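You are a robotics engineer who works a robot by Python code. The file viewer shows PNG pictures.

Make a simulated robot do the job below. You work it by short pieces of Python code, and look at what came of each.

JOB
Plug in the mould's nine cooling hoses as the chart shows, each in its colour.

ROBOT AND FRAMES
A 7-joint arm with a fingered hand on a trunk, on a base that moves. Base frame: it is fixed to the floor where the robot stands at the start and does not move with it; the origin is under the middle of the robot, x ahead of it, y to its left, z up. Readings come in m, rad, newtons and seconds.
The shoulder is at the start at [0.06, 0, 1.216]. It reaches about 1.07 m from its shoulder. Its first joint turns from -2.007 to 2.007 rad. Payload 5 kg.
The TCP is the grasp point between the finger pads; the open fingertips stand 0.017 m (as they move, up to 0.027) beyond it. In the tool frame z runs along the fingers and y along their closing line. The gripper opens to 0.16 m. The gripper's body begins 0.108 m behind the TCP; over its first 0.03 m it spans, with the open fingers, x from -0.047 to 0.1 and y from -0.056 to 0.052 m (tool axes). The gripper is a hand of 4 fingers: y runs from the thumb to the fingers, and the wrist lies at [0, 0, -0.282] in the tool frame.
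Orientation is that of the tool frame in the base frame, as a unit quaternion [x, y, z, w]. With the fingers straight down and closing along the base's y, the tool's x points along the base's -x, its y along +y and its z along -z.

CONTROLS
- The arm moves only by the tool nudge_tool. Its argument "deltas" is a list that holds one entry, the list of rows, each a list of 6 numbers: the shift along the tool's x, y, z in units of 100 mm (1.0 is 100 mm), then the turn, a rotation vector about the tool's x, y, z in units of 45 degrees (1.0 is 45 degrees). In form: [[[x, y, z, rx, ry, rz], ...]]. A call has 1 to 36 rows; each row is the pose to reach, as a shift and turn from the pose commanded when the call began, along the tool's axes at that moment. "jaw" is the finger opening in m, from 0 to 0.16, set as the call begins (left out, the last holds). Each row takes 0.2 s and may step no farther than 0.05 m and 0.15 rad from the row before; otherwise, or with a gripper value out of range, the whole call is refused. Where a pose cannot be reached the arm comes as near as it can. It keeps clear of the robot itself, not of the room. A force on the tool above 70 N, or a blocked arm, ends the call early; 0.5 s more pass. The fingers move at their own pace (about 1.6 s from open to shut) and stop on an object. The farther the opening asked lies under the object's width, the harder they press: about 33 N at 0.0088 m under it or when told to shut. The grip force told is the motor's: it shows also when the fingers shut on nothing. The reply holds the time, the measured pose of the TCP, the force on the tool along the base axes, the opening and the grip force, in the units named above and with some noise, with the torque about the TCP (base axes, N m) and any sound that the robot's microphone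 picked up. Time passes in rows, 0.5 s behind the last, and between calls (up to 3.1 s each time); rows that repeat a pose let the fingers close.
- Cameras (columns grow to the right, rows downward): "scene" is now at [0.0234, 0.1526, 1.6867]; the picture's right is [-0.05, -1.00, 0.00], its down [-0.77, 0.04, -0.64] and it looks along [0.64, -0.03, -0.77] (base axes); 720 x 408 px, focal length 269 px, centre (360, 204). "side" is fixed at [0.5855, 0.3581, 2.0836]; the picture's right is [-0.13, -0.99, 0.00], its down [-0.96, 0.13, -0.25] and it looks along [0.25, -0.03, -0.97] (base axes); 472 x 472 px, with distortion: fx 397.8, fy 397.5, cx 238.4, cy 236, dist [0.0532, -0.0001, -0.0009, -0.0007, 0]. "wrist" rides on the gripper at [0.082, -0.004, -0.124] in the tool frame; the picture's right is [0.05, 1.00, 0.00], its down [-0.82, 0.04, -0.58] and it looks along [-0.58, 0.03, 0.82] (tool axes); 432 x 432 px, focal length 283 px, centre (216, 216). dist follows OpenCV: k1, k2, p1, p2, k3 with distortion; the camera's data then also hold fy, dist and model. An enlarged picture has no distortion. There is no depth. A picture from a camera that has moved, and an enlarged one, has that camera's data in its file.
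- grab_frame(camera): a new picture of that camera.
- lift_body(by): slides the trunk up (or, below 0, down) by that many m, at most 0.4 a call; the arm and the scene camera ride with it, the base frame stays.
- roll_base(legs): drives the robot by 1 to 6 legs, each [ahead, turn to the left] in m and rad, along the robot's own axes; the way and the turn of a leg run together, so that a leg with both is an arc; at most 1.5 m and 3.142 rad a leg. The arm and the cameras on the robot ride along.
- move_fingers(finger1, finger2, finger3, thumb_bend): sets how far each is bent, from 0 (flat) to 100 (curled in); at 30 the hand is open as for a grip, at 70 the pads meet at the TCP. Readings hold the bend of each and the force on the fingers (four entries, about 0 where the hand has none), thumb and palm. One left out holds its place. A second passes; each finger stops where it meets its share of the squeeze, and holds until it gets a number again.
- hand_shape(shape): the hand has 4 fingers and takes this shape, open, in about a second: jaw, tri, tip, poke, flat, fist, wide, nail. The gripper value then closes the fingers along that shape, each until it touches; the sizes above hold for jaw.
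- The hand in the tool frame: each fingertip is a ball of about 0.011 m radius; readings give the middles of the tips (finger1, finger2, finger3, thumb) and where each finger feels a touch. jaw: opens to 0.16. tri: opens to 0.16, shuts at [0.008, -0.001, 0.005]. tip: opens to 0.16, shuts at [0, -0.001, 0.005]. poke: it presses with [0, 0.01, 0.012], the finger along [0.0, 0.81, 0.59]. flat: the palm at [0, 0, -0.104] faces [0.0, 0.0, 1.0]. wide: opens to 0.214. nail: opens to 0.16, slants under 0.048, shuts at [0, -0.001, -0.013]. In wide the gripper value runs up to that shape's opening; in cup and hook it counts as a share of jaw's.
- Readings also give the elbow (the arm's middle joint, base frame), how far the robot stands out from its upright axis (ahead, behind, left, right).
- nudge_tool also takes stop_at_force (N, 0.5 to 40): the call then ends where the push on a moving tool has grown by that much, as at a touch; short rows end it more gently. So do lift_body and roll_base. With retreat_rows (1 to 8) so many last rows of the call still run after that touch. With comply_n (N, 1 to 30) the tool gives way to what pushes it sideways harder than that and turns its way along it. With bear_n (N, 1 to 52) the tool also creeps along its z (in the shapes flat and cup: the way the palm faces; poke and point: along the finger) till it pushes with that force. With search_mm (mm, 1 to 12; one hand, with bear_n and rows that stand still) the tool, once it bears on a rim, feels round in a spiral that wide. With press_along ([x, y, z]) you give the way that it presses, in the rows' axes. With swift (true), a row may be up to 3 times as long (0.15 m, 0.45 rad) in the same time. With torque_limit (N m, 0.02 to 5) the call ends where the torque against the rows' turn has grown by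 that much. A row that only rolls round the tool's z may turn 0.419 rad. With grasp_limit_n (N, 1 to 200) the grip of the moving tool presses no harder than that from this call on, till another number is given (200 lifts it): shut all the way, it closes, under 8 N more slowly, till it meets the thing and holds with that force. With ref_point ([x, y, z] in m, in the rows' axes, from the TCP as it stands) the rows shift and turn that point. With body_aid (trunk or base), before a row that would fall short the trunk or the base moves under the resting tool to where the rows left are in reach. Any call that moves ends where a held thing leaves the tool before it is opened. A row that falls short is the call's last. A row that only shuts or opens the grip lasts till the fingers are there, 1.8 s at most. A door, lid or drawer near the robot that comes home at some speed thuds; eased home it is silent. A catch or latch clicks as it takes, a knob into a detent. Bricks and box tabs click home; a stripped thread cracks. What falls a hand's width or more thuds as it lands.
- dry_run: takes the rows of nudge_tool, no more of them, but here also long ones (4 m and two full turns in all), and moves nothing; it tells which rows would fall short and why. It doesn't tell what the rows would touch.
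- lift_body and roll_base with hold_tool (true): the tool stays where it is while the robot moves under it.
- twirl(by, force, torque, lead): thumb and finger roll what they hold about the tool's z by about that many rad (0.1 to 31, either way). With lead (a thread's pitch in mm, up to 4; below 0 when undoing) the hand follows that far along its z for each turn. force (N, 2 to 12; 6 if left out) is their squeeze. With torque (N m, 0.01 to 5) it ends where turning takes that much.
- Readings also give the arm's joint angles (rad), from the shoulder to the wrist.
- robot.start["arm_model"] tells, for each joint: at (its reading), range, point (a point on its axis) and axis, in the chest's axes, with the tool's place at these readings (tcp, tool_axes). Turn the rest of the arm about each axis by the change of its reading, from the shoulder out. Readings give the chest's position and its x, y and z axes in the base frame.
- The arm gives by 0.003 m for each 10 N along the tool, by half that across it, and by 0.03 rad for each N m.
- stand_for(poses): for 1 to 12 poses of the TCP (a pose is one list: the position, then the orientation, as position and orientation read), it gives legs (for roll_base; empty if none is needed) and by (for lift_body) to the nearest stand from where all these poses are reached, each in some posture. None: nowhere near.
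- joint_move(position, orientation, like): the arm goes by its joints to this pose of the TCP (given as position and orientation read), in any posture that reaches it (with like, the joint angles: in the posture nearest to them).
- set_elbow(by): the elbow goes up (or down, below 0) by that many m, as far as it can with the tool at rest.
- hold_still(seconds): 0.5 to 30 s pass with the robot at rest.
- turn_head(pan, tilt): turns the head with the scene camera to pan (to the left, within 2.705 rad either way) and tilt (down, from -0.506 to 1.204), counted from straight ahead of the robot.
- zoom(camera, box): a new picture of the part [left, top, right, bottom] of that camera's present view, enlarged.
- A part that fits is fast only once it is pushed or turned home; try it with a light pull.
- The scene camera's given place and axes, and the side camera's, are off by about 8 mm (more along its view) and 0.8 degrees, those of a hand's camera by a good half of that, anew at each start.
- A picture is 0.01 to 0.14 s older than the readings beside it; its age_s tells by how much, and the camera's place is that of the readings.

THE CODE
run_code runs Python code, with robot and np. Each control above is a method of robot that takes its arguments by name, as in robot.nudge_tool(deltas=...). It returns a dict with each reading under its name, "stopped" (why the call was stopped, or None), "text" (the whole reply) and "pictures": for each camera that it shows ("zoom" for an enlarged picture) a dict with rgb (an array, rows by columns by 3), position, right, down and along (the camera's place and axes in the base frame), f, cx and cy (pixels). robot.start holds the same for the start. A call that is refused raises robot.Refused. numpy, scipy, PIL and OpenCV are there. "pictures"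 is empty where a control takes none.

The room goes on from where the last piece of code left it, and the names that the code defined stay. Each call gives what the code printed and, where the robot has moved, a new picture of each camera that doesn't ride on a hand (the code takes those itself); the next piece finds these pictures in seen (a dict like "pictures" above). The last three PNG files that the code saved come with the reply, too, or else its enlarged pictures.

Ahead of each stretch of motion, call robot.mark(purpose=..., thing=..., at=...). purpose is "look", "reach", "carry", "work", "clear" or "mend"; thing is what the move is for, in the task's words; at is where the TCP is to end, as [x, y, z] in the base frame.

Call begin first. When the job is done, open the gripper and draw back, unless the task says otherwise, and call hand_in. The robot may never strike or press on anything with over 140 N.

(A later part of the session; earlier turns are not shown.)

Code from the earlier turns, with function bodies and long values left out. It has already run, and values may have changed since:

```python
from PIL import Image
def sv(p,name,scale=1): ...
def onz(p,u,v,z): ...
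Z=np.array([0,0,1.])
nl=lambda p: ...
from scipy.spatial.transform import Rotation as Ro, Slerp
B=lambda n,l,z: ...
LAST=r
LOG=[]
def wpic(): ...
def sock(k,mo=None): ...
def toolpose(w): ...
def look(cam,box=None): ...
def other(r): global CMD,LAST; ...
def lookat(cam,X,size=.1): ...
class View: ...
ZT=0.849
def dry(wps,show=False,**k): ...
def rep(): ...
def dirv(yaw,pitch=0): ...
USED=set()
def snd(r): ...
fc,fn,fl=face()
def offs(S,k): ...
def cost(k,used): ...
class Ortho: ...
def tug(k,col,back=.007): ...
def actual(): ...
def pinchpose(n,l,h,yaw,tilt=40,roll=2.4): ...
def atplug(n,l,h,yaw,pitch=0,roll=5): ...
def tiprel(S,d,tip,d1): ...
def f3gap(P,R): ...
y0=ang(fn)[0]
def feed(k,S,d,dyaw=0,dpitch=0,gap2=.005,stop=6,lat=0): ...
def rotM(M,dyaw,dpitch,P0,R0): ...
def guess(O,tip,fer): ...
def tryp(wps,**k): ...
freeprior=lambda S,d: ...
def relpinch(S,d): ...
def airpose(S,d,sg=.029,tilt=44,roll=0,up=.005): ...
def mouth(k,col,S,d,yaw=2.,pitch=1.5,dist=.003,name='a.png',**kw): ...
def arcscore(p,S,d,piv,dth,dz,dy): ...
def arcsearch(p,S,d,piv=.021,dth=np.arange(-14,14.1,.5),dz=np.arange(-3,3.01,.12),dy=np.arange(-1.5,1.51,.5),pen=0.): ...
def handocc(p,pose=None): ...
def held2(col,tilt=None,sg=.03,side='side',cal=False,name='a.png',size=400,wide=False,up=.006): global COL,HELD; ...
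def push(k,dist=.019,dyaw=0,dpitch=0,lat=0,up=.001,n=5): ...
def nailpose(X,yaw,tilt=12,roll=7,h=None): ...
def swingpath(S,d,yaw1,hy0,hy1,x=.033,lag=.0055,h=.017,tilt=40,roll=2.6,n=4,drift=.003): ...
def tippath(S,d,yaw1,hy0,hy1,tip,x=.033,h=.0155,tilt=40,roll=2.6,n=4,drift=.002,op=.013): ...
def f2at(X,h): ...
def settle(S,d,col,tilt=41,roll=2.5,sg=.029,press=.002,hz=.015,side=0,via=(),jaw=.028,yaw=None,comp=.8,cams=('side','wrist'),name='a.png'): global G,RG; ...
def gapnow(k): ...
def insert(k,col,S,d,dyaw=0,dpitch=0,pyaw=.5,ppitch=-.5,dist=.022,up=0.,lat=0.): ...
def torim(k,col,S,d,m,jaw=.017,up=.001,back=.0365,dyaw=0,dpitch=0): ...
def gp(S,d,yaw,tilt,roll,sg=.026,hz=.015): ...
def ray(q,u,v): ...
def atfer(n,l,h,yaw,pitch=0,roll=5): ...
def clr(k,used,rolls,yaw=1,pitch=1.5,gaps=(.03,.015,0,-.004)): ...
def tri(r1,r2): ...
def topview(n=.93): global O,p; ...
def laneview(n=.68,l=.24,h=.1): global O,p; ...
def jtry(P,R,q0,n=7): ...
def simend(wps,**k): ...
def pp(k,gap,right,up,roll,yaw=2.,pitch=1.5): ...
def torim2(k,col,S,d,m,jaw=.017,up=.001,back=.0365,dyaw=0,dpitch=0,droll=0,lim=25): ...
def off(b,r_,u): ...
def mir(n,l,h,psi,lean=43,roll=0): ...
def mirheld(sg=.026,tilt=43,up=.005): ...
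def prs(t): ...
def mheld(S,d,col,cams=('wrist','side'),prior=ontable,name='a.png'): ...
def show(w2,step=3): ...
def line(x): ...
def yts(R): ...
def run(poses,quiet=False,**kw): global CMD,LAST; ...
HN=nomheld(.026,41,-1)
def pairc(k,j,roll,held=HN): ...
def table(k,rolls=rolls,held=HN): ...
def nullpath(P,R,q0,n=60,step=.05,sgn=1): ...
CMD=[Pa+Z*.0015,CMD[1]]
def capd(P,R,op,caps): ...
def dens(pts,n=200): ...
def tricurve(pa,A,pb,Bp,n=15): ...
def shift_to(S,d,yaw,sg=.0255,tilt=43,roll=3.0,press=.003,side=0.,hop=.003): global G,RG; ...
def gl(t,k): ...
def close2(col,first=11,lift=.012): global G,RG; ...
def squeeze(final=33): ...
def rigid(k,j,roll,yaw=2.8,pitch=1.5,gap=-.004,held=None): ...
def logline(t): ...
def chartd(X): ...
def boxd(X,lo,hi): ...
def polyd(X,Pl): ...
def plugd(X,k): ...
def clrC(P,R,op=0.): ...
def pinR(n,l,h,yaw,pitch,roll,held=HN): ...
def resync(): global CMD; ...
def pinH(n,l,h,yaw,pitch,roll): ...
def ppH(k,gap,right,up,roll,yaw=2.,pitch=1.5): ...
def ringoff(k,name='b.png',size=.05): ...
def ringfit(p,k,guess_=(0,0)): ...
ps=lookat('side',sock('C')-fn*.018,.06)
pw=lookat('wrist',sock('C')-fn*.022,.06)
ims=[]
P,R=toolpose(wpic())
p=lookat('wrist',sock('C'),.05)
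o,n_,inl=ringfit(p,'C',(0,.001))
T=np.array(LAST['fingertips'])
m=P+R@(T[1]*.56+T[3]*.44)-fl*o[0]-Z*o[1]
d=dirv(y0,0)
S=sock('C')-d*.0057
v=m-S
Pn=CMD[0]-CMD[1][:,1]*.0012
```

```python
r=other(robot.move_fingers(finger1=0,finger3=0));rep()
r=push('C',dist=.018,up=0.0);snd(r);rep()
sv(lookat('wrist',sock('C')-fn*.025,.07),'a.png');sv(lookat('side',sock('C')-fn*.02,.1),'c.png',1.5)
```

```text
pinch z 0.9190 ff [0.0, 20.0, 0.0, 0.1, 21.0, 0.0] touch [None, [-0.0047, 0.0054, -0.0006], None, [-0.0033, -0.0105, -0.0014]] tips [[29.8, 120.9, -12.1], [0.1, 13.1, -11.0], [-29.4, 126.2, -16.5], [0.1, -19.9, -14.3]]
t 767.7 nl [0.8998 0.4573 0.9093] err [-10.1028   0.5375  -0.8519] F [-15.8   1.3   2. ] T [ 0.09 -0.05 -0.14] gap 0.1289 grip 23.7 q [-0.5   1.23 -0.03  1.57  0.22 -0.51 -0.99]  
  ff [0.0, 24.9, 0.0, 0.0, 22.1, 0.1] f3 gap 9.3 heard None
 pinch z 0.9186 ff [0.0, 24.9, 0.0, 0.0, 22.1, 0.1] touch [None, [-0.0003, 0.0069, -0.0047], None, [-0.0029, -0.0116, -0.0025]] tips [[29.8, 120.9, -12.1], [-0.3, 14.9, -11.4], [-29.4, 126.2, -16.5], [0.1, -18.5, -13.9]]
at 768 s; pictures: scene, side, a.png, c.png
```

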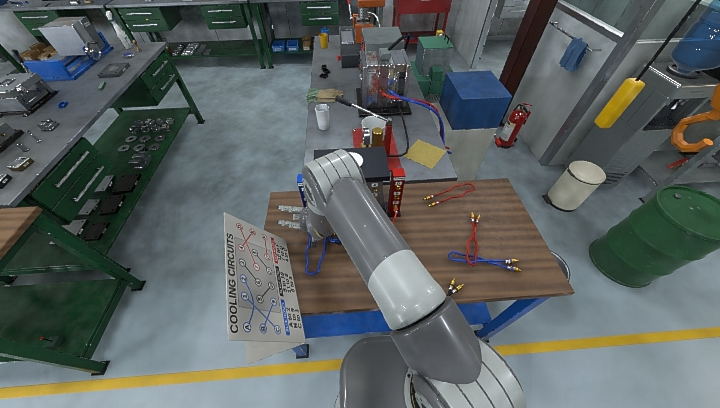

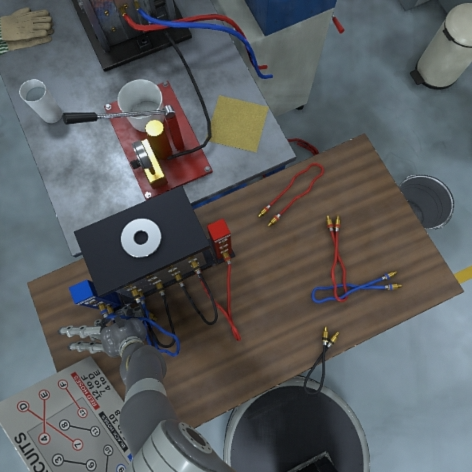

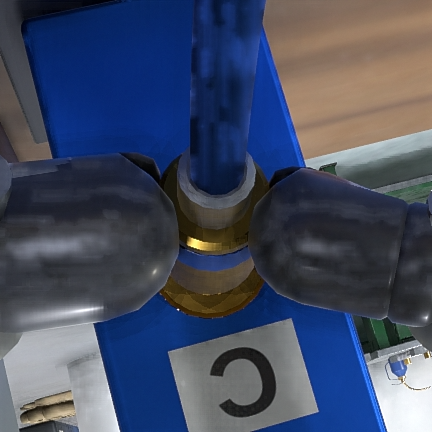

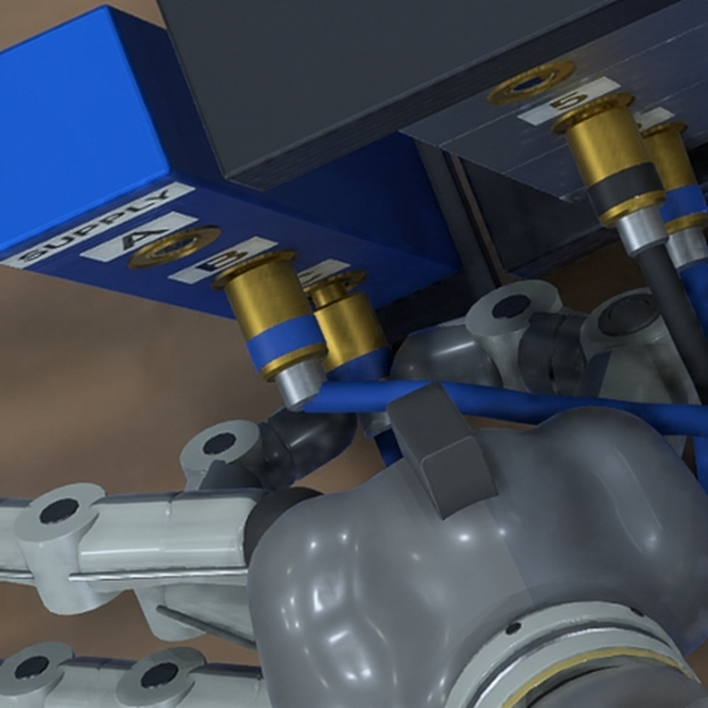

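```python
for a,b,k in [(205,214,'9'),(370,384,'12'),(536,550,'11'),(760,769,'C')]:
    for t in LOG:
        try: tt=float(gl(t,'time'))
        except: continue
        if a<=tt<=b:
            tips=np.array(eval(gl(t,'fingertips')));p_=np.array(eval(gl(t,'position')));R=Ro.from_quat(eval(gl(t,'orientation'))).as_matrix();m_=p_+R@(tips[1]*.56+tips[3]*.44)
            print(tt,offs(m_,k),np.array(yts(R)).round(0),'F',nl(np.array(eval(gl(t,'force')))).round(1),'gap',gl(t,'finger_gap'),gl(t,'finger forces')[1:-1].split(', ')[1::3],gl(t,'touch'),(tips[[1,3],1]*1e3).round(1),gl(t,'heard'))
    print()
```

```text
205.2 [-21.9   0.1   5.8] [ 0. 40.  1.] F [-16.2  -1.9   2.3] gap 0.1344 ['29.7', '31.9'] [-, [0.0009, 0.0073, -0.0034], [-0.0369, 0.1184, -0.0141], [-0.0034, -0.0112, -0.0032]] [ 14.  -18.7] 
205.8 [-21.7   0.2   5.2] [ 0. 40.  1.] F [-5.1  0.5  0.2] gap 0.1345 ['28.1', '28.2'] [-, [0.0013, 0.0067, -0.0031], -, [-0.0038, -0.0108, -0.0034]] [ 14.1 -18.7] 
208.3 [-42.6   1.2   2. ] [ 0. 40.  1.] F [ 0.2  0.5 -0.5] gap 0.0259 ['0.1', '0.0']  [ 24.1 -26.2] 
209.8 [-41.3  -0.4  -2.1] [ 0. 40.  1.] F [0.  2.  0.1] gap 0.0062 ['13.4', '12.1'] [-, [-0.0049, 0.0065, -0.0043], -, [-0.0061, -0.0098, -0.0035]] [ 13.1 -18.3] 
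211.4 [-39.1   0.2  -5.7] [ 1. 40.  1.] F [-20.7  -1.7   1.4] gap 0.007 ['21.5', '24.1'] [-, [-0.0033, 0.0054, -0.0073], [-0.0384, 0.0953, 0.0099], [-0.0072, -0.0079, -0.0069]] [ 12.8 -17. ] 
212.3 [-39.2  -0.   -5.3] [ 0. 40.  1.] F [-20.5   0.3   1. ] gap 0.1138 ['20.8', '21.2'] [-, [-0.004, 0.0042, -0.0069], -, [-0.0063, -0.0092, -0.0084]] [ 11.7 -17. ] 
213.4 [-34.3   0.1  -2.6] [ 0. 40.  1.] F [-13.4   1.3  -0.7] gap 0.1139 ['22.2', '18.6'] [-, [-0.0052, 0.0055, -0.0065], -, [-0.0062, -0.0095, -0.007]] [ 12.4 -17. ] snap

370.5 [-122.9  -97.1  -46.5] [ 0. 43.  3.] F [-0.6 -0.3 13.5] gap 0.1341 ['25.5', '24.5'] [-, [0.0014, 0.0056, -0.0035], -, [0.0017, -0.0108, -0.0034]] [ 13.2 -19.4] 
372.9 [-59.3  -3.1   6.5] [-1. 44. 18.] F [ 0.3 -0.2 -0.9] gap 0.1341 ['21.0', '21.8'] [-, [0.001, 0.006, -0.0032], -, [0.0015, -0.0115, -0.0035]] [ 13.2 -19.4] 
374.1 [-48.2  -3.6   7.9] [-1. 44. 18.] F [-0.6  0.5 -0.5] gap 0.1341 ['21.1', '21.7'] [-, [0.0011, 0.0063, -0.0024], -, [0.0015, -0.0112, -0.0034]] [ 13.2 -19.4] 
375.7 [-37.3  -1.9   7.1] [-2. 44. 18.] F [-5.9 -2.7  0.7] gap 0.1341 ['21.3', '24.9'] [-, [0.0025, 0.0056, -0.0035], -, [0.0001, -0.0114, -0.0023]] [ 13.  -19.4] 
377.2 [-22.   -0.7   8.9] [-0. 44. 18.] F [-14.6  -4.2   0.8] gap 0.1334 ['19.0', '21.4'] [-, [0.0018, 0.0068, -0.0035], [-0.037, 0.1271, -0.0112], [0.0008, -0.0108, -0.003]] [ 14.4 -19.4] 
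378.8 [-43.7   1.7   1.6] [-2. 44. 18.] F [ 0.4  0.3 -0.9] gap 0.0166 ['0.1', '0.0']  [ 18.7 -22.3] 
380.4 [-43.5  -1.7   0.5] [-2. 44. 18.] F [-1.  -4.4  0.6] gap 0.0045 ['18.9', '23.7'] [-, [-0.004, 0.0044, -0.0063], -, [-0.007, -0.0108, -0.0023]] [ 11.2 -19.3] 
381.3 [-43.6  -1.7   0.5] [-2. 44. 18.] F [-1.6 -3.5  1.2] gap 0.1189 ['18.7', '24.1'] [-, [-0.004, 0.0041, -0.0065], -, [-0.0066, -0.0111, -0.0021]] [ 11.2 -19.3] 
382.8 [-37.1   0.    1. ] [-2. 44. 18.] F [-28.2  -2.1   0.6] gap 0.1185 ['36.6', '24.4'] [-, [-0.0056, 0.0032, -0.0076], [-0.0367, 0.1066, 0.0044], [-0.0054, -0.0101, -0.0055]] [ 11.  -19.3] snap
384.0 [-38.8   0.7   0.9] [-2. 44. 18.] F [ 5.5 -2.9  0.5] gap 0.1173 ['10.0', '15.5'] [-, [-0.0016, 0.0034, -0.0119], [-0.0369, 0.1068, 0.0061], [-0.0042, -0.0094, -0.0064]] [ 10.7 -18.3] 

537.6 [-53.4  -3.1   9. ] [-1. 36. -5.] F [-0.7 -0.8  0.6] gap 0.1029 ['25.5', '25.4'] [-, [0.0039, 0.0058, -0.0014], [-0.0268, 0.1189, 0.0008], [0.0049, -0.0102, -0.0022]] [ 12.5 -19.9] 
538.5 [-53.6  -0.3   8.4] [-1. 36. -5.] F [0.5 0.5 0. ] gap 0.1006 ['21.7', '21.7'] [-, [0.0042, 0.0077, -0.0017], -, [0.0031, -0.0086, -0.002]] [ 14.6 -17.3] 
539.3 [-41.9   2.3   7.1] [ 2. 35. -5.] F [-0.3 -0.2 -0.8] gap 0.1006 ['21.7', '21.6'] [-, [0.0033, 0.0083, -0.0013], -, [0.0041, -0.009, -0.0021]] [ 14.6 -17.3] 
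541.4 [-30.5   0.7   9.5] [ 2. 36. -5.] F [-1.3  1.3 -0.6] gap 0.1005 ['22.3', '21.3'] [-, [0.0031, 0.0079, -0.0026], -, [0.0038, -0.0086, -0.0022]] [ 14.6 -17.3] 
542.9 [-20.4  -0.6  10.2] [ 3. 35. -5.] F [-15.7  -0.7   0.5] gap 0.1 ['24.7', '24.6'] [-, [0.0025, 0.0093, -0.0011], [-0.037, 0.1227, -0.0095], [0.0041, -0.0059, -0.0037]] [ 16.7 -16.3] 
544.6 [-37.6   1.3   4.1] [ 0. 41. -3.] F [-0.3 -0.1  1.4] gap 0.0169 ['0.1', '1.3'] [-, -, -, [0.002, -0.0545, -0.0141]] [ 20.8 -19.5] 
546.5 [-37.7  -0.4   4.5] [ 0. 41. -3.] F [-0.3  1.9  2.1] gap 0.0072 ['13.5', '14.1'] [-, [-0.0066, 0.0097, -0.0019], [-0.0242, 0.1207, 0.0012], [-0.0063, -0.0098, -0.0014]] [ 15.9 -16.9] 
547.4 [-37.5  -1.2   4.1] [ 0. 41. -3.] F [-0.6  2.2  0.8] gap 0.1017 ['16.2', '16.8'] [-, [-0.0061, 0.008, -0.0014], -, [-0.0061, -0.0094, -0.001]] [ 14.4 -16.9] 
548.8 [-32.2  -1.3   3.7] [ 1. 41. -3.] F [-24.2   4.4   0.6] gap 0.1011 ['30.2', '22.2'] [-, [-0.0048, 0.0092, -0.0047], -, [-0.0061, -0.0085, -0.0023]] [ 16.  -16.9] snap
549.7 [-33.8  -1.1   3.1] [ 0. 41. -3.] F [1.5 3.8 0. ] gap 0.101 ['19.6', '15.3'] [-, [-0.0046, 0.009, -0.0039], -, [-0.0061, -0.0091, -0.0025]] [ 15.1 -17.3] 

761.4 [-33.   -1.9   6.5] [ 1. 42. 15.] F [ 2.2  0.4 -0.8] gap 0.1335 ['26.8', '26.7'] [-, [-0.0008, 0.0062, -0.0041], -, [-0.0014, -0.0101, -0.0057]] [ 13.7 -18.5] 
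762.9 [-22.5  -1.6   7.3] [ 1. 41. 16.] F [-18.5   0.    4.3] gap 0.1335 ['32.7', '31.3'] [-, [-0.0021, 0.007, -0.003], -, [-0.0029, -0.0114, -0.0043]] [ 13.7 -18.5] 
764.3 [-41.6   2.3   5.4] [ 1. 42. 15.] F [ 0.6  1.  -0.2] gap 0.0182 ['0.0', '0.0']  [ 19.1 -21.7] 
765.3 [-43.2  -3.    4.2] [ 1. 42. 16.] F [0.1 1.5 0.3] gap 0.008 ['12.3', '12.0'] [-, [-0.004, 0.0062, -0.0004], -, [-0.0039, -0.0114, -0.0017]] [ 13.1 -19.9] 
766.2 [-43.4  -3.4   4.3] [ 1. 42. 15.] F [-0.4  1.2  1.1] gap 0.1292 ['20.0', '21.0'] [-, [-0.0047, 0.0054, -0.0006], -, [-0.0033, -0.0105, -0.0014]] [ 13.1 -19.9] 
767.7 [-32.7  -0.2   4.3] [ 1. 42. 16.] F [-15.8   1.3   2. ] gap 0.1289 ['24.9', '22.1'] [-, [-0.0003, 0.0069, -0.0047], -, [-0.0029, -0.0116, -0.0025]] [ 14.9 -18.5]
at 768 s; pictures: none, as the robot has not moved
```

```python
def pinchnow():
    P,R=actual();T=np.array(LAST['fingertips']);return P+R@(T[1]*.56+T[3]*.44),P,R
m,Pa,Ra=pinchnow();S=sock('C')-fn*.0057
P1,R1=torim2('C','b',S,d,m-Z*.0005,jaw=.017,up=.0,back=.037);print(offs(pinchnow()[0],'C'))
r=run([tuple(CMD)]*3,jaw=.002,grasp_limit_n=25);rep();print(offs(pinchnow()[0],'C'))
sv(lookat('wrist',sock('C')-fn*.025,.07),'a.png');sv(lookat('side',sock('C')-fn*.02,.1),'c.png',1.5)
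```

```text
t 769.1 nl [0.8872 0.4572 0.906 ] err [-2.602  -0.3967  0.4442] F [0.3 0.6 0.3] T [-0.05 -0.   -0.07] gap 0.0176 grip 0.1 q [-0.52  1.22 -0.03  1.61  0.25 -0.55 -0.98]  
 pinch z 0.9134 ff [0.0, 0.1, 0.1, 0.1, 0.0, 0.1] touch None tips [[29.8, 114.7, -7.4], [-0.3, 18.9, -11.2], [-29.9, 124.8, -14.5], [-0.1, -22.3, -13.5]]
[-45.6   1.4   0.2]
t 770.8 nl [0.8866 0.4569 0.9063] err [-3.2321 -0.7177  0.7442] F [-1.   0.3  0.2] T [-0.03 -0.06 -0.06] gap 0.0051 grip 4.7 q [-0.52  1.22 -0.03  1.61  0.25 -0.56 -0.98]  
 pinch z 0.9137 ff [0.1, 3.3, 0.0, 0.0, 5.1, 0.1] touch [None, [-0.0021, 0.0046, -0.0081], None, [-0.0028, -0.0075, -0.008]] tips [[30.1, 106.5, -1.0], [-1.0, 12.1, -11.2], [-29.8, 108.5, -2.2], [-0.2, -17.0, -13.8]]
[-45.9  -0.4   0.4]
at 771 s; pictures: scene, side, a.png, c.png
```

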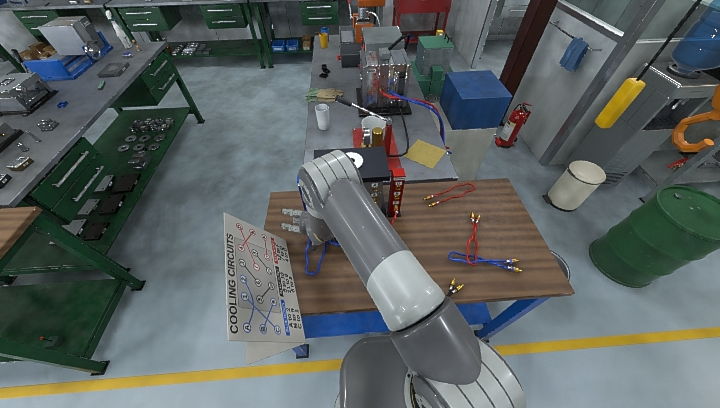

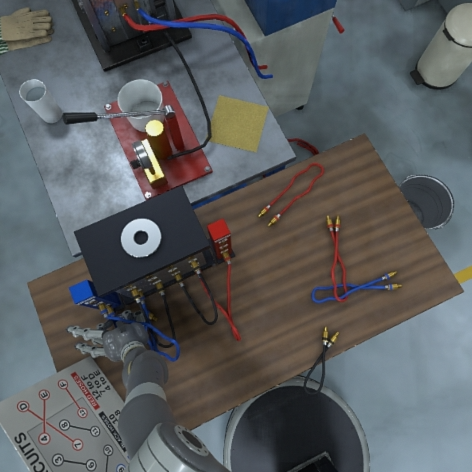

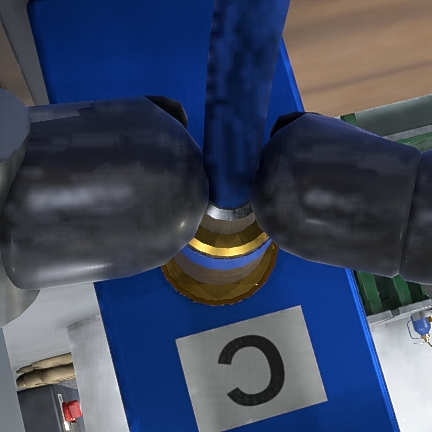

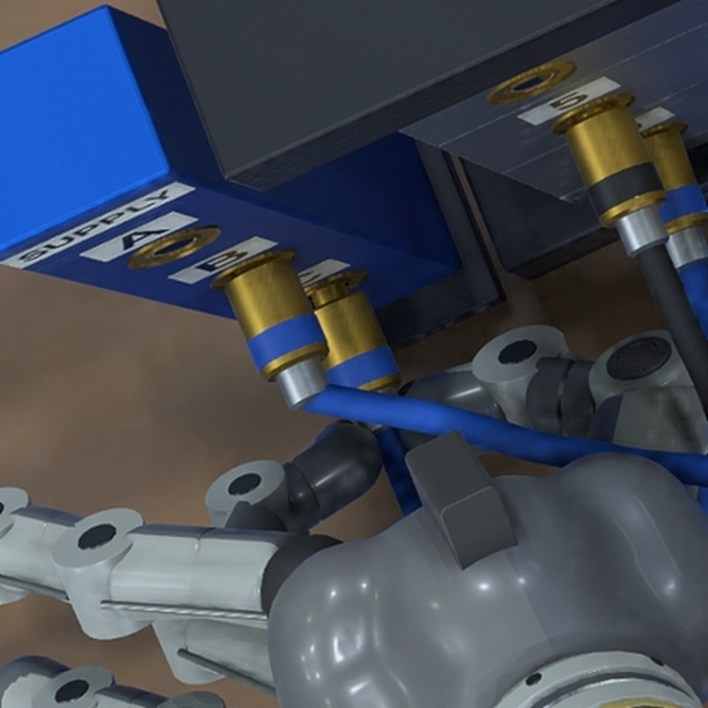

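```python
r=other(robot.move_fingers(finger1=0,finger3=0));rep()
r=push('C',dist=.021,up=0.0005);snd(r);rep();print(offs(pinchnow()[0],'C'))
sv(lookat('wrist',sock('C')-fn*.025,.07),'a.png');sv(lookat('side',sock('C')-fn*.02,.1),'c.png',1.5)
```

```text
pinch z 0.9136 ff [0.0, 3.4, 0.1, 0.0, 5.2, 0.0] touch [None, [-0.0028, 0.0041, -0.0081], None, [-0.0039, -0.007, -0.0066]] tips [[30.1, 125.9, -16.0], [-1.0, 12.1, -11.2], [-30.2, 126.2, -16.3], [-0.2, -17.0, -13.8]]
t 773.1 nl [0.8934 0.4564 0.9045] err [-17.4604  -1.1343  -1.5558] F [-30.8  -2.2   0.2] T [ 0.08 -0.24 -0.31] gap 0.1298 grip 17.5 q [-0.51  1.23 -0.04  1.58  0.23 -0.52 -0.98]  {'heard': 'snap'}
  ff [0.0, 9.2, 0.0, 0.0, 25.2, 0.1] f3 gap 14.4 heard snap
  >> ['heard: snap']
 pinch z 0.9127 ff [0.0, 9.2, 0.0, 0.0, 25.2, 0.1] touch [None, [-0.0027, 0.0043, -0.0111], None, [-0.0069, -0.0076, -0.004]] tips [[30.2, 125.2, -14.6], [0.8, 12.9, -12.9], [-30.2, 126.2, -16.3], [0.4, -15.8, -15.7]]
[-40.5  -1.1  -0.1]
at 773 s; pictures: scene, side, a.png, c.png
```

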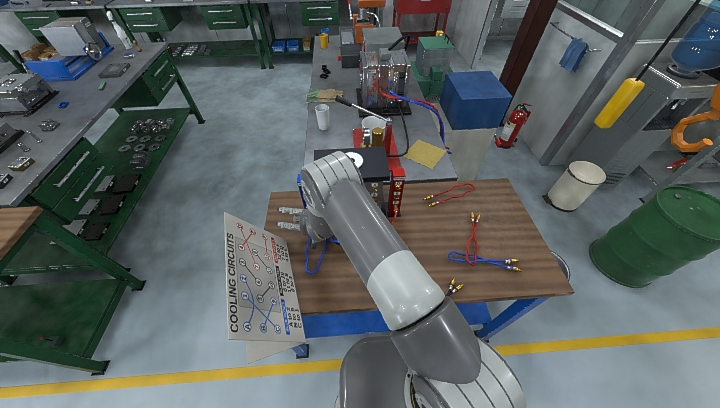

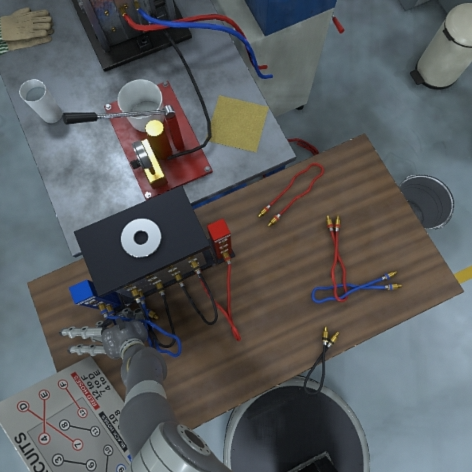

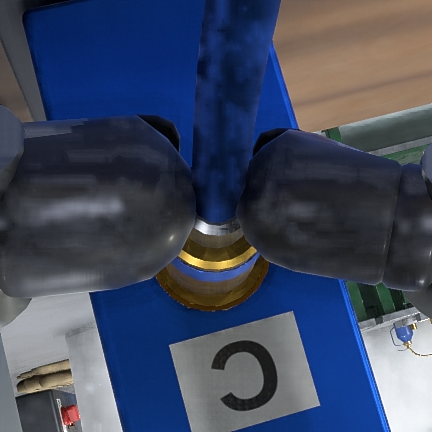

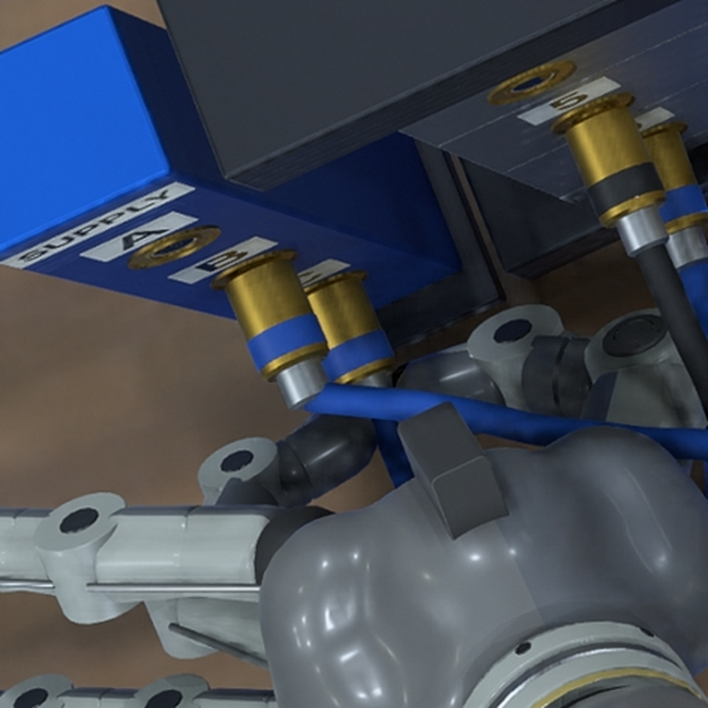

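```python
USED.add('C');HELD=HN
P0,R0=CMD[0]-fn*.019,CMD[1]
w=[(P0-fn*.012+Z*.004,R0),(P0-fn*.04+Z*.025,R0),pinR(.775,.455,.125,5,0,20),pinR(.70,.43,.19,35,-8,12),pinR(.655,.40,.20,70,-13,5)]
for w_ in w: print(clrC(*w_,op=.007)['chart'])
poses=dry([(P0,R0)]+w,rad=.025,vmax=.036,show=True)
robot.mark(purpose='clear',thing='blue hose C-1, plug in C',at=w[2][0].tolist())
r=run([(CMD[0]-fn*.010,R0),(P0,R0)],quiet=True)
poses=dry(w,rad=.025,vmax=.036)
r=run([tuple(CMD)]*2+poses,jaw=.024);rep()
sv(lookat('scene',B(.76,.44,ZT+.05),.45),'a.png');O=Ortho(.76,.44,.4);O.show('b.png');sv(look('wrist'),'c.png',1.5)
```

```text
(23, 'f1')
(23, 'f1')
(27, 'f1')
(73, 'f1')
(117, 'f3')
16 rows
[[-0.5   1.24 -0.04  1.56  0.22 -0.52 -0.99  0.  ]
 [-0.54  1.07 -0.01  1.87  0.29 -0.68 -0.94  0.  ]
 [-0.46  0.89  0.04  2.08  0.   -0.64 -0.98  0.  ]
 [-0.28  0.74  0.16  2.17 -0.52 -0.41 -1.02  0.  ]
 [-0.    0.75  0.39  2.17 -1.15 -0.21 -0.99  0.  ]
 [-0.03  0.71  0.33  2.16 -1.83 -0.28 -0.51  0.  ]]
t 778.1 nl [0.6533 0.4063 1.0382] err [-1.2298 -0.375   0.478 ] F [-0.8 -0.7 -0.6] T [-0.01  0.03 -0.02] gap 0.0243 grip 0.0 q [-0.01  0.71  0.37  2.17 -1.83 -0.26 -0.52]  
 pinch z 1.0503 ff [0.1, 0.1, 0.0, 0.0, 0.1, 0.1] touch None tips [[29.8, 121.1, -12.2], [-0.2, 23.2, -12.3], [-30.1, 124.9, -14.4], [0.6, -25.2, -14.2]]
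at 778 s; pictures: scene, side, a.png, b.png, c.png
```

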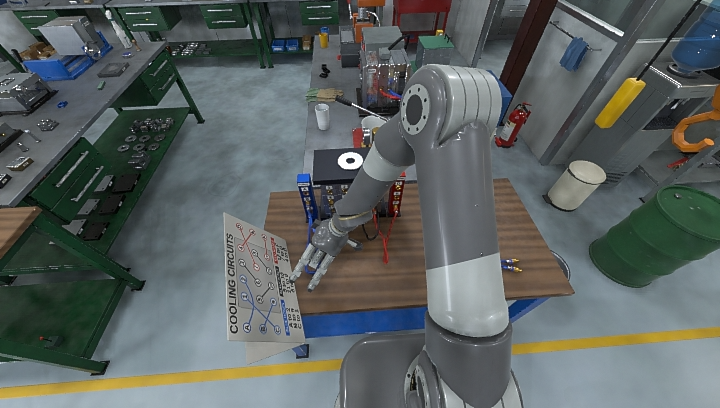

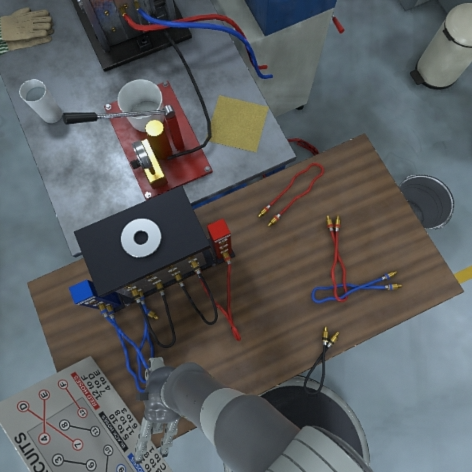

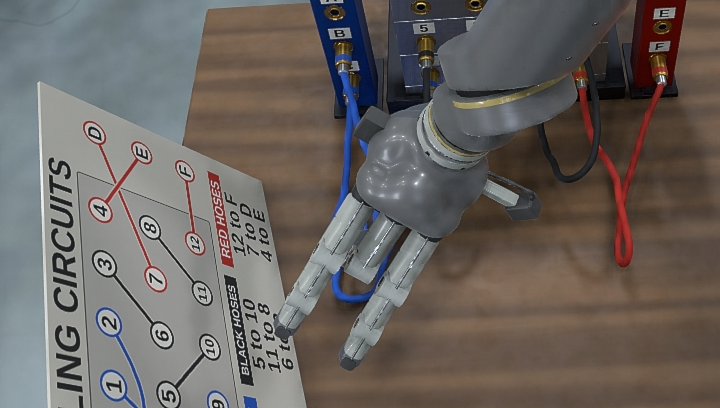

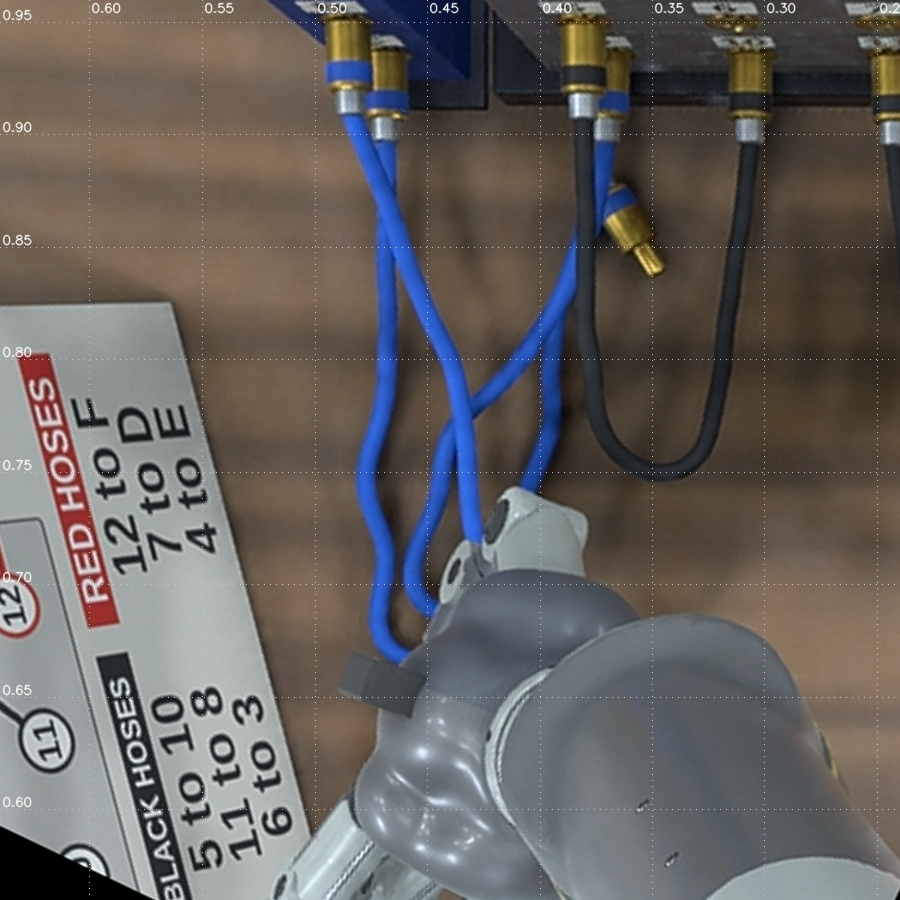

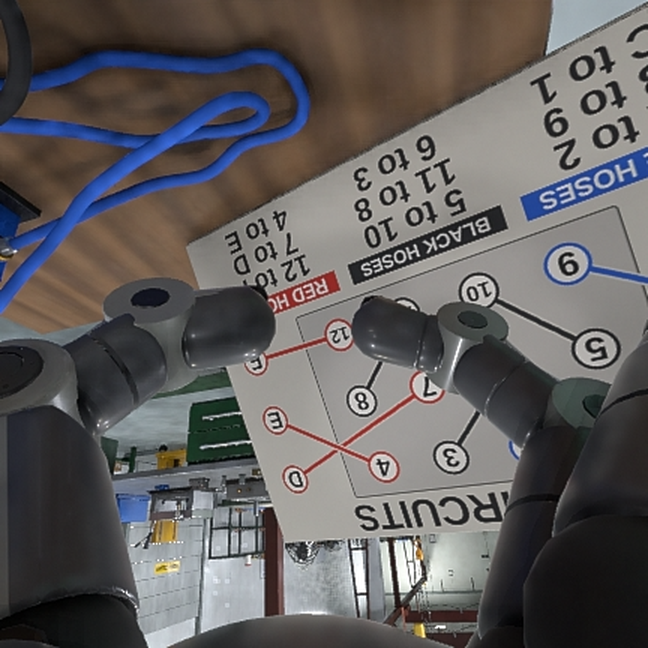

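```python
pw=look('wrist',[0,0,216,216]);sv(pw,'c.png',2.2)
pa=lookat('side',B(.78,.43,ZT+.02),.28);sv(pa,'a.png',2);print(pw['rgb'].shape)
```

```text
(432, 432, 3)
at 778 s; pictures: c.png, a.png
```

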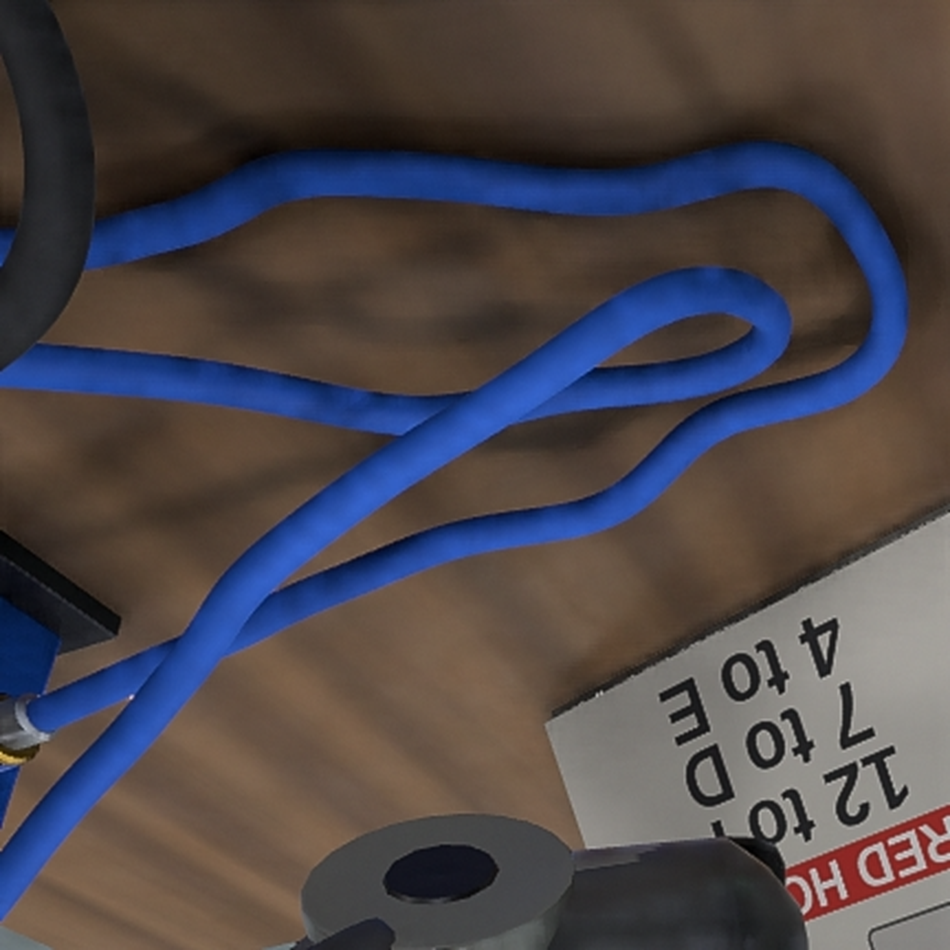

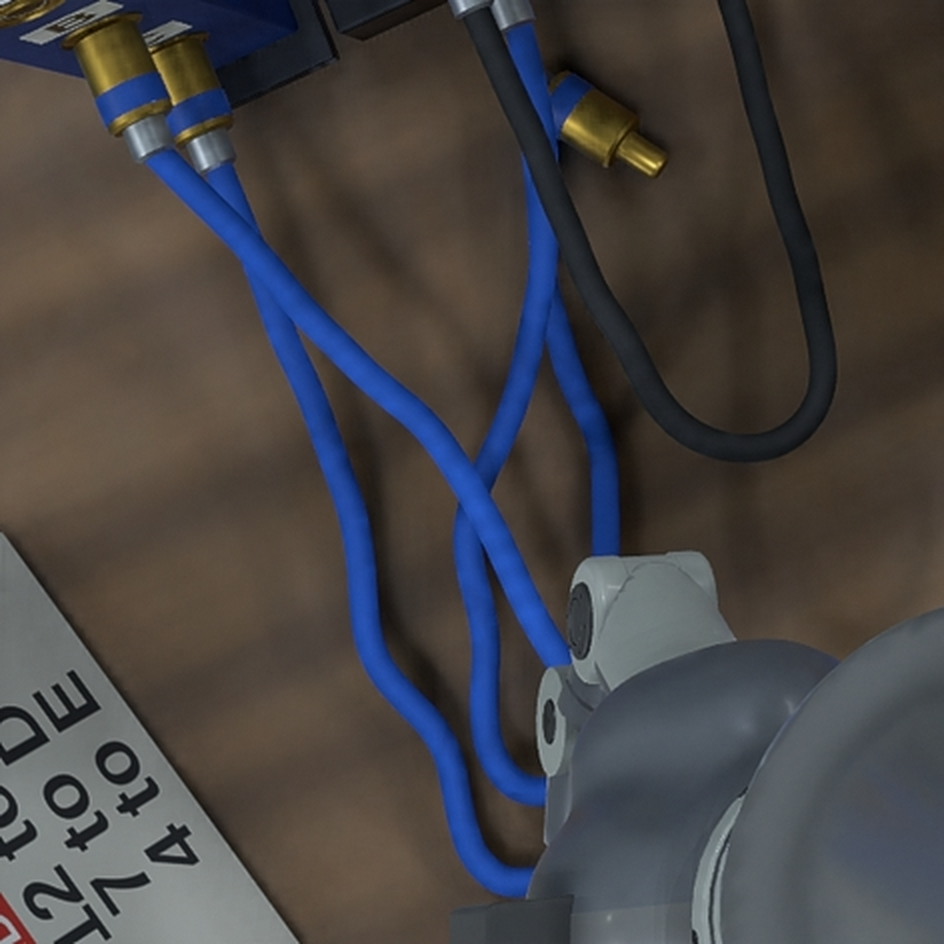

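```python
for uv in [(100,240),(200,212),(280,177),(400,175),(520,185),(620,190),(700,175),(770,165),(835,190),(880,260),(888,320),(865,375),(790,400),(715,420),(660,470),(610,510)]:
    print(uv,nl(onz(pw,uv[0]/2.2,uv[1]/2.2,ZT+.0042)).round(3))
print(nl(tri(ray(pw,280/2.2,177/2.2),ray(pa,598/2,425/2))[0])-[0,0,ZT],tri(ray(pw,280/2.2,177/2.2),ray(pa,598/2,425/2))[1])
A=np.array([(160,157),(255,252),(340,350),(415,412),(478,500),(520,590),(555,660)])/2
Bp=np.array([(0,890),(135,715),(225,600),(330,510),(450,425),(560,360)])/2.2
X,e=tricurve(pa,A[1:],pw,Bp)
for x,e_ in list(zip(X,e))[::8]: print((nl(x)-[0,0,ZT]).round(3),round(e_*1e3,1))
for h in (.02,.03,.04): print(h,[ (nl(onz(pw,u/2.2,v/2.2,ZT+h))[:2]).round(3) for u,v in [(640,310),(710,290),(770,322),(720,372)]])
```

```text
(100, 240) [0.818 0.396 0.853]
(200, 212) [0.794 0.398 0.853]
(280, 177) [0.774 0.398 0.853]
(400, 175) [0.752 0.405 0.853]
(520, 185) [0.73  0.415 0.853]
(620, 190) [0.712 0.422 0.853]
(700, 175) [0.695 0.425 0.853]
(770, 165) [0.681 0.428 0.853]
(835, 190) [0.67  0.437 0.853]
(880, 260) [0.667 0.455 0.853]
(888, 320) [0.67  0.469 0.853]
(865, 375) [0.68  0.481 0.853]
(790, 400) [0.7   0.481 0.853]
(715, 420) [0.72  0.48  0.853]
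(660, 470) [0.74  0.49  0.853]
(610, 510) [0.759 0.497 0.853]
[0.7767 0.3968 0.0011] 0.004539967029426773
[0.849 0.436 0.13 ] 0.0
[0.835 0.442 0.09 ] 0.0
[0.818 0.434 0.088] 0.0
[0.799 0.423 0.095] 0.0
[0.782 0.418 0.089] 0.1
[0.763 0.418 0.077] 0.1
[0.745 0.42  0.064] 0.1
[0.726 0.42  0.055] 0.1
0.02 [array([0.715, 0.438]), array([0.699, 0.438]), array([0.691, 0.449]), array([0.706, 0.457])]
0.03 [array([0.711, 0.431]), array([0.696, 0.432]), array([0.688, 0.443]), array([0.703, 0.45 ])]
0.04 [array([0.707, 0.425]), array([0.692, 0.426]), array([0.684, 0.436]), array([0.699, 0.443])]
at 778 s; pictures: none, as the robot has not moved
```

```python
for n_ in (.93,.95,.97,.99):
  for l_ in (.54,.555,.57,.59):
    row=[]
    for yaw in (0,10,20,30):
        os_=[clrC(*pinchpose(n_,l_,h,yaw,43,3),op=.009) for h in (.0162,.04,.07,.10,.13,.16,.2,.24)]
        m={k:min(o[k] for o in os_) for k in ('chart','B','mf','plate')};k=min(m,key=lambda k:m[k][0]);row.append('%4d %s/%s'%(m[k][0],k,m[k][1]))
    print(n_,l_,row)
for roll in (3,6):
  for yaw in (-15,-22):
    print(roll,yaw,clrC(*pinchpose(.752,.403,.0165,yaw,25,roll),op=.003))
sv(lookat('side',B(1.0,.55,ZT),.3),'a.png',1.6);sv(lookat('scene',B(1.0,.55,ZT),.3),'b.png')
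```

```text
0.93 0.54 ['  -9 B/th', ' -15 mf/th', ' -16 mf/th', ' -17 B/palm']
0.93 0.555 ['  -5 chart/cam', '  -9 mf/th', ' -14 mf/th', ' -15 mf/th']
0.93 0.57 [' -17 chart/cam', '   3 chart/cam', '   1 mf/th', '  -1 mf/th']
0.93 0.59 [' -29 chart/cam', ' -14 chart/cam', '   4 chart/palm', '   6 chart/f1']
0.95 0.54 [' -16 mf/th', ' -17 mf/th', ' -18 mf/th', ' -23 B/palm']
0.95 0.555 ['  -9 mf/th', ' -13 mf/th', ' -14 mf/th', ' -18 mf/th']
0.95 0.57 [' -13 chart/cam', '   2 mf/th', '   1 mf/th', '  -3 mf/th']
0.95 0.59 [' -30 chart/cam', ' -10 chart/cam', '  11 chart/cam', '  16 mf/th']
0.97 0.54 [' -17 mf/th', ' -19 mf/th', ' -25 mf/palm', ' -32 mf/palm']
0.97 0.555 ['  -9 mf/th', ' -13 mf/th', ' -14 mf/th', ' -21 mf/palm']
0.97 0.57 ['  -7 chart/cam', '   2 mf/th', '   1 mf/th', '  -8 mf/palm']
0.97 0.59 [' -15 chart/cam', '  -2 chart/cam', '  17 chart/cam', '   7 mf/palm']
0.99 0.54 [' -17 mf/th', ' -19 mf/th', ' -28 mf/palm', ' -32 mf/palm']
0.99 0.555 ['  -9 mf/th', ' -12 mf/th', ' -15 mf/palm', ' -32 mf/palm']
0.99 0.57 ['   6 mf/th', '   2 mf/th', '  -3 mf/palm', ' -19 mf/palm']
0.99 0.59 ['   5 chart/cam', '  13 chart/cam', '  16 mf/palm', '   1 mf/palm']
3 -15 {'chart': (2, 'f1'), 'B': (103, 'f3'), 'mf': (112, 'f3'), 'plate': (98, 'f3'), 'hoseB': (9, 'f2'), '9': (133, 'th'), '5': (139, 'palm')}
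3 -22 {'chart': (6, 'f1'), 'B': (93, 'f3'), 'mf': (97, 'f3'), 'plate': (84, 'f3'), 'hoseB': (11, 'f2'), '9': (133, 'f2'), '5': (136, 'f3')}
6 -15 {'chart': (5, 'f1'), 'B': (101, 'f3'), 'mf': (112, 'f3'), 'plate': (100, 'f3'), 'hoseB': (8, 'f2'), '9': (134, 'th'), '5': (139, 'f3')}
6 -22 {'chart': (10, 'f1'), 'B': (91, 'f3'), 'mf': (97, 'f3'), 'plate': (87, 'f3'), 'hoseB': (9, 'f2'), '9': (133, 'f2'), '5': (134, 'f3')}
at 778 s; pictures: a.png, b.png
```

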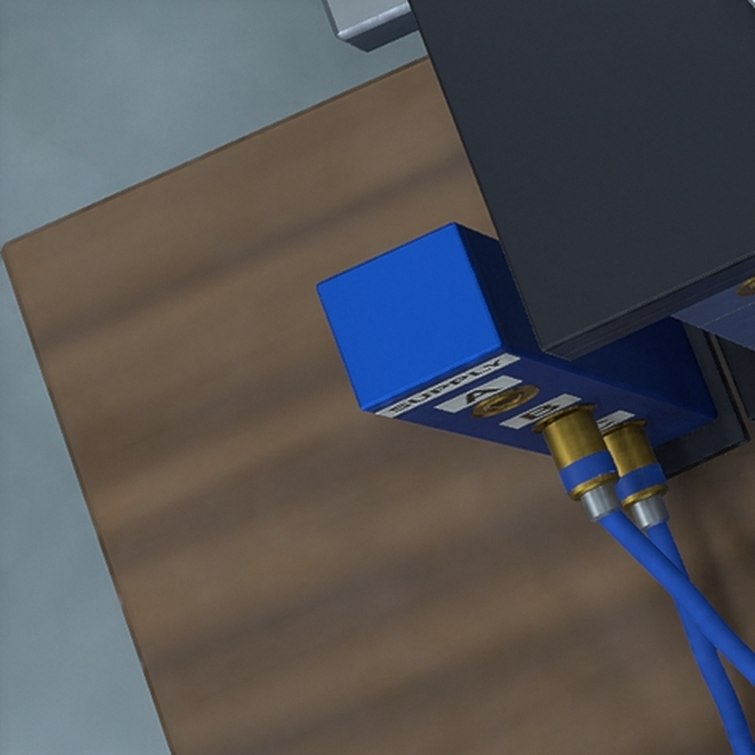

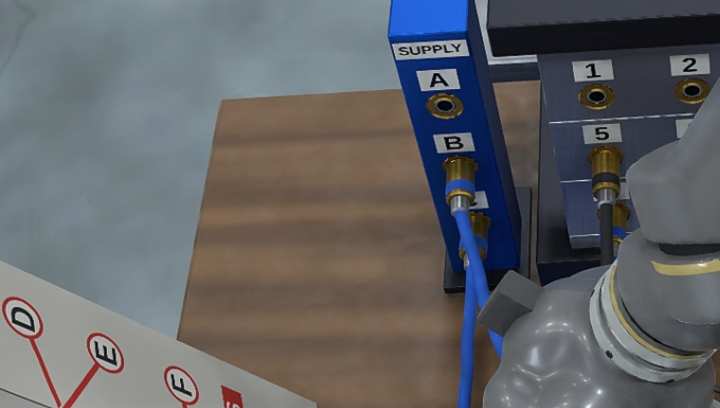

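```python
resync()
w=[pinchpose(.70,.392,.17,25,27,5),pinchpose(.742,.388,.11,-12,25,5),pinchpose(.748,.390,.045,-18,25,5)]
show(w,2)
for w_ in w: print(clrC(*w_,op=.0)['chart'])
```

```text
resync [-2.1  0.5  1.3] [0.2  0.09 0.14]
[0.655 0.407 1.037] [ 0.01  0.71  0.39  2.18 -1.8  -0.23 -0.54  0.  ]
[0.668 0.404 1.029] [-0.01  0.73  0.38  2.19 -1.21 -0.18 -0.96  0.  ]
[0.685 0.401 1.019] [-0.25  0.71  0.15  2.2  -0.76 -0.29 -1.01  0.  ]
[0.703 0.398 1.007] [-0.43  0.74  0.01  2.18 -0.44 -0.33 -0.98  0.  ]
[0.72  0.395 0.986] [-0.58  0.8  -0.1   2.13 -0.17 -0.32 -0.91  0.  ]
[0.737 0.392 0.962] [-0.72  0.89 -0.21  2.05  0.05 -0.26 -0.82  0.  ]
[0.751 0.391 0.92 ] [-0.82  1.02 -0.28  1.93  0.22 -0.2  -0.73  0.  ]
[0.754 0.392 0.883] [-0.84  1.13 -0.3   1.85  0.28 -0.2  -0.69  0.  ]
[0.754 0.392 0.883] [-0.84  1.13 -0.3   1.85  0.28 -0.2  -0.69  0.  ]
15 every row is in reach
(85, 'f1')
(60, 'f1')
(30, 'f1')
at 778 s; pictures: scene, side
```

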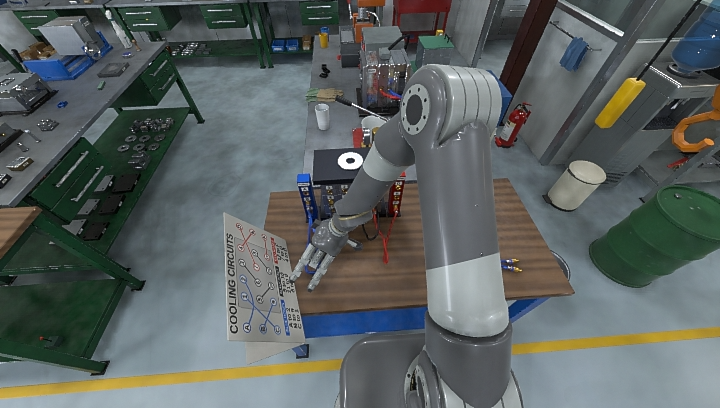

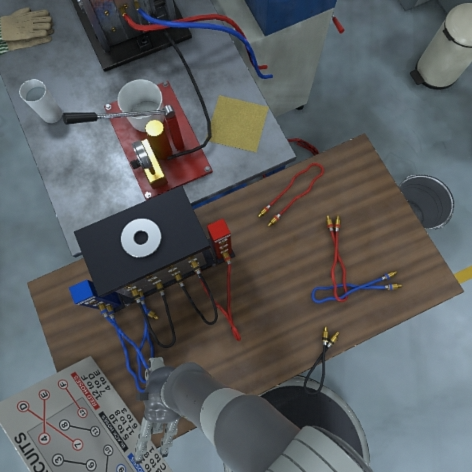

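```python
robot.mark(purpose='reach',thing='blue hose C-1, free leg',at=pinchpose(.752,.403,.0165,-18,25,5)[0].tolist())
w=w+[pinchpose(.752,.399,.030,-18,25,5)]
r=run(dry(w,rad=.03,vmax=.03),jaw=.006,grasp_limit_n=25);rep()
sv(lookat('side',B(.77,.41,ZT+.03),.25),'a.png',1.6);sv(look('wrist'),'c.png',2)
```

```text
t 781.8 nl [0.7579 0.3975 0.8665] err [-0.3015 -3.0627 -1.0838] F [-0.1 -0.9  1.7] T [0.06 0.03 0.  ] gap 0.0063 grip 0.1 q [-0.84  1.18 -0.29  1.8   0.31 -0.19 -0.71]  
 pinch z 0.8765 ff [0.1, 0.1, 0.0, 0.0, 0.0, 0.0] touch None tips [[30.2, 125.1, -14.8], [0.2, 13.0, -11.9], [-30.6, 121.9, -11.8], [0.8, -15.7, -13.5]]
at 782 s; pictures: scene, side, a.png, c.png
```

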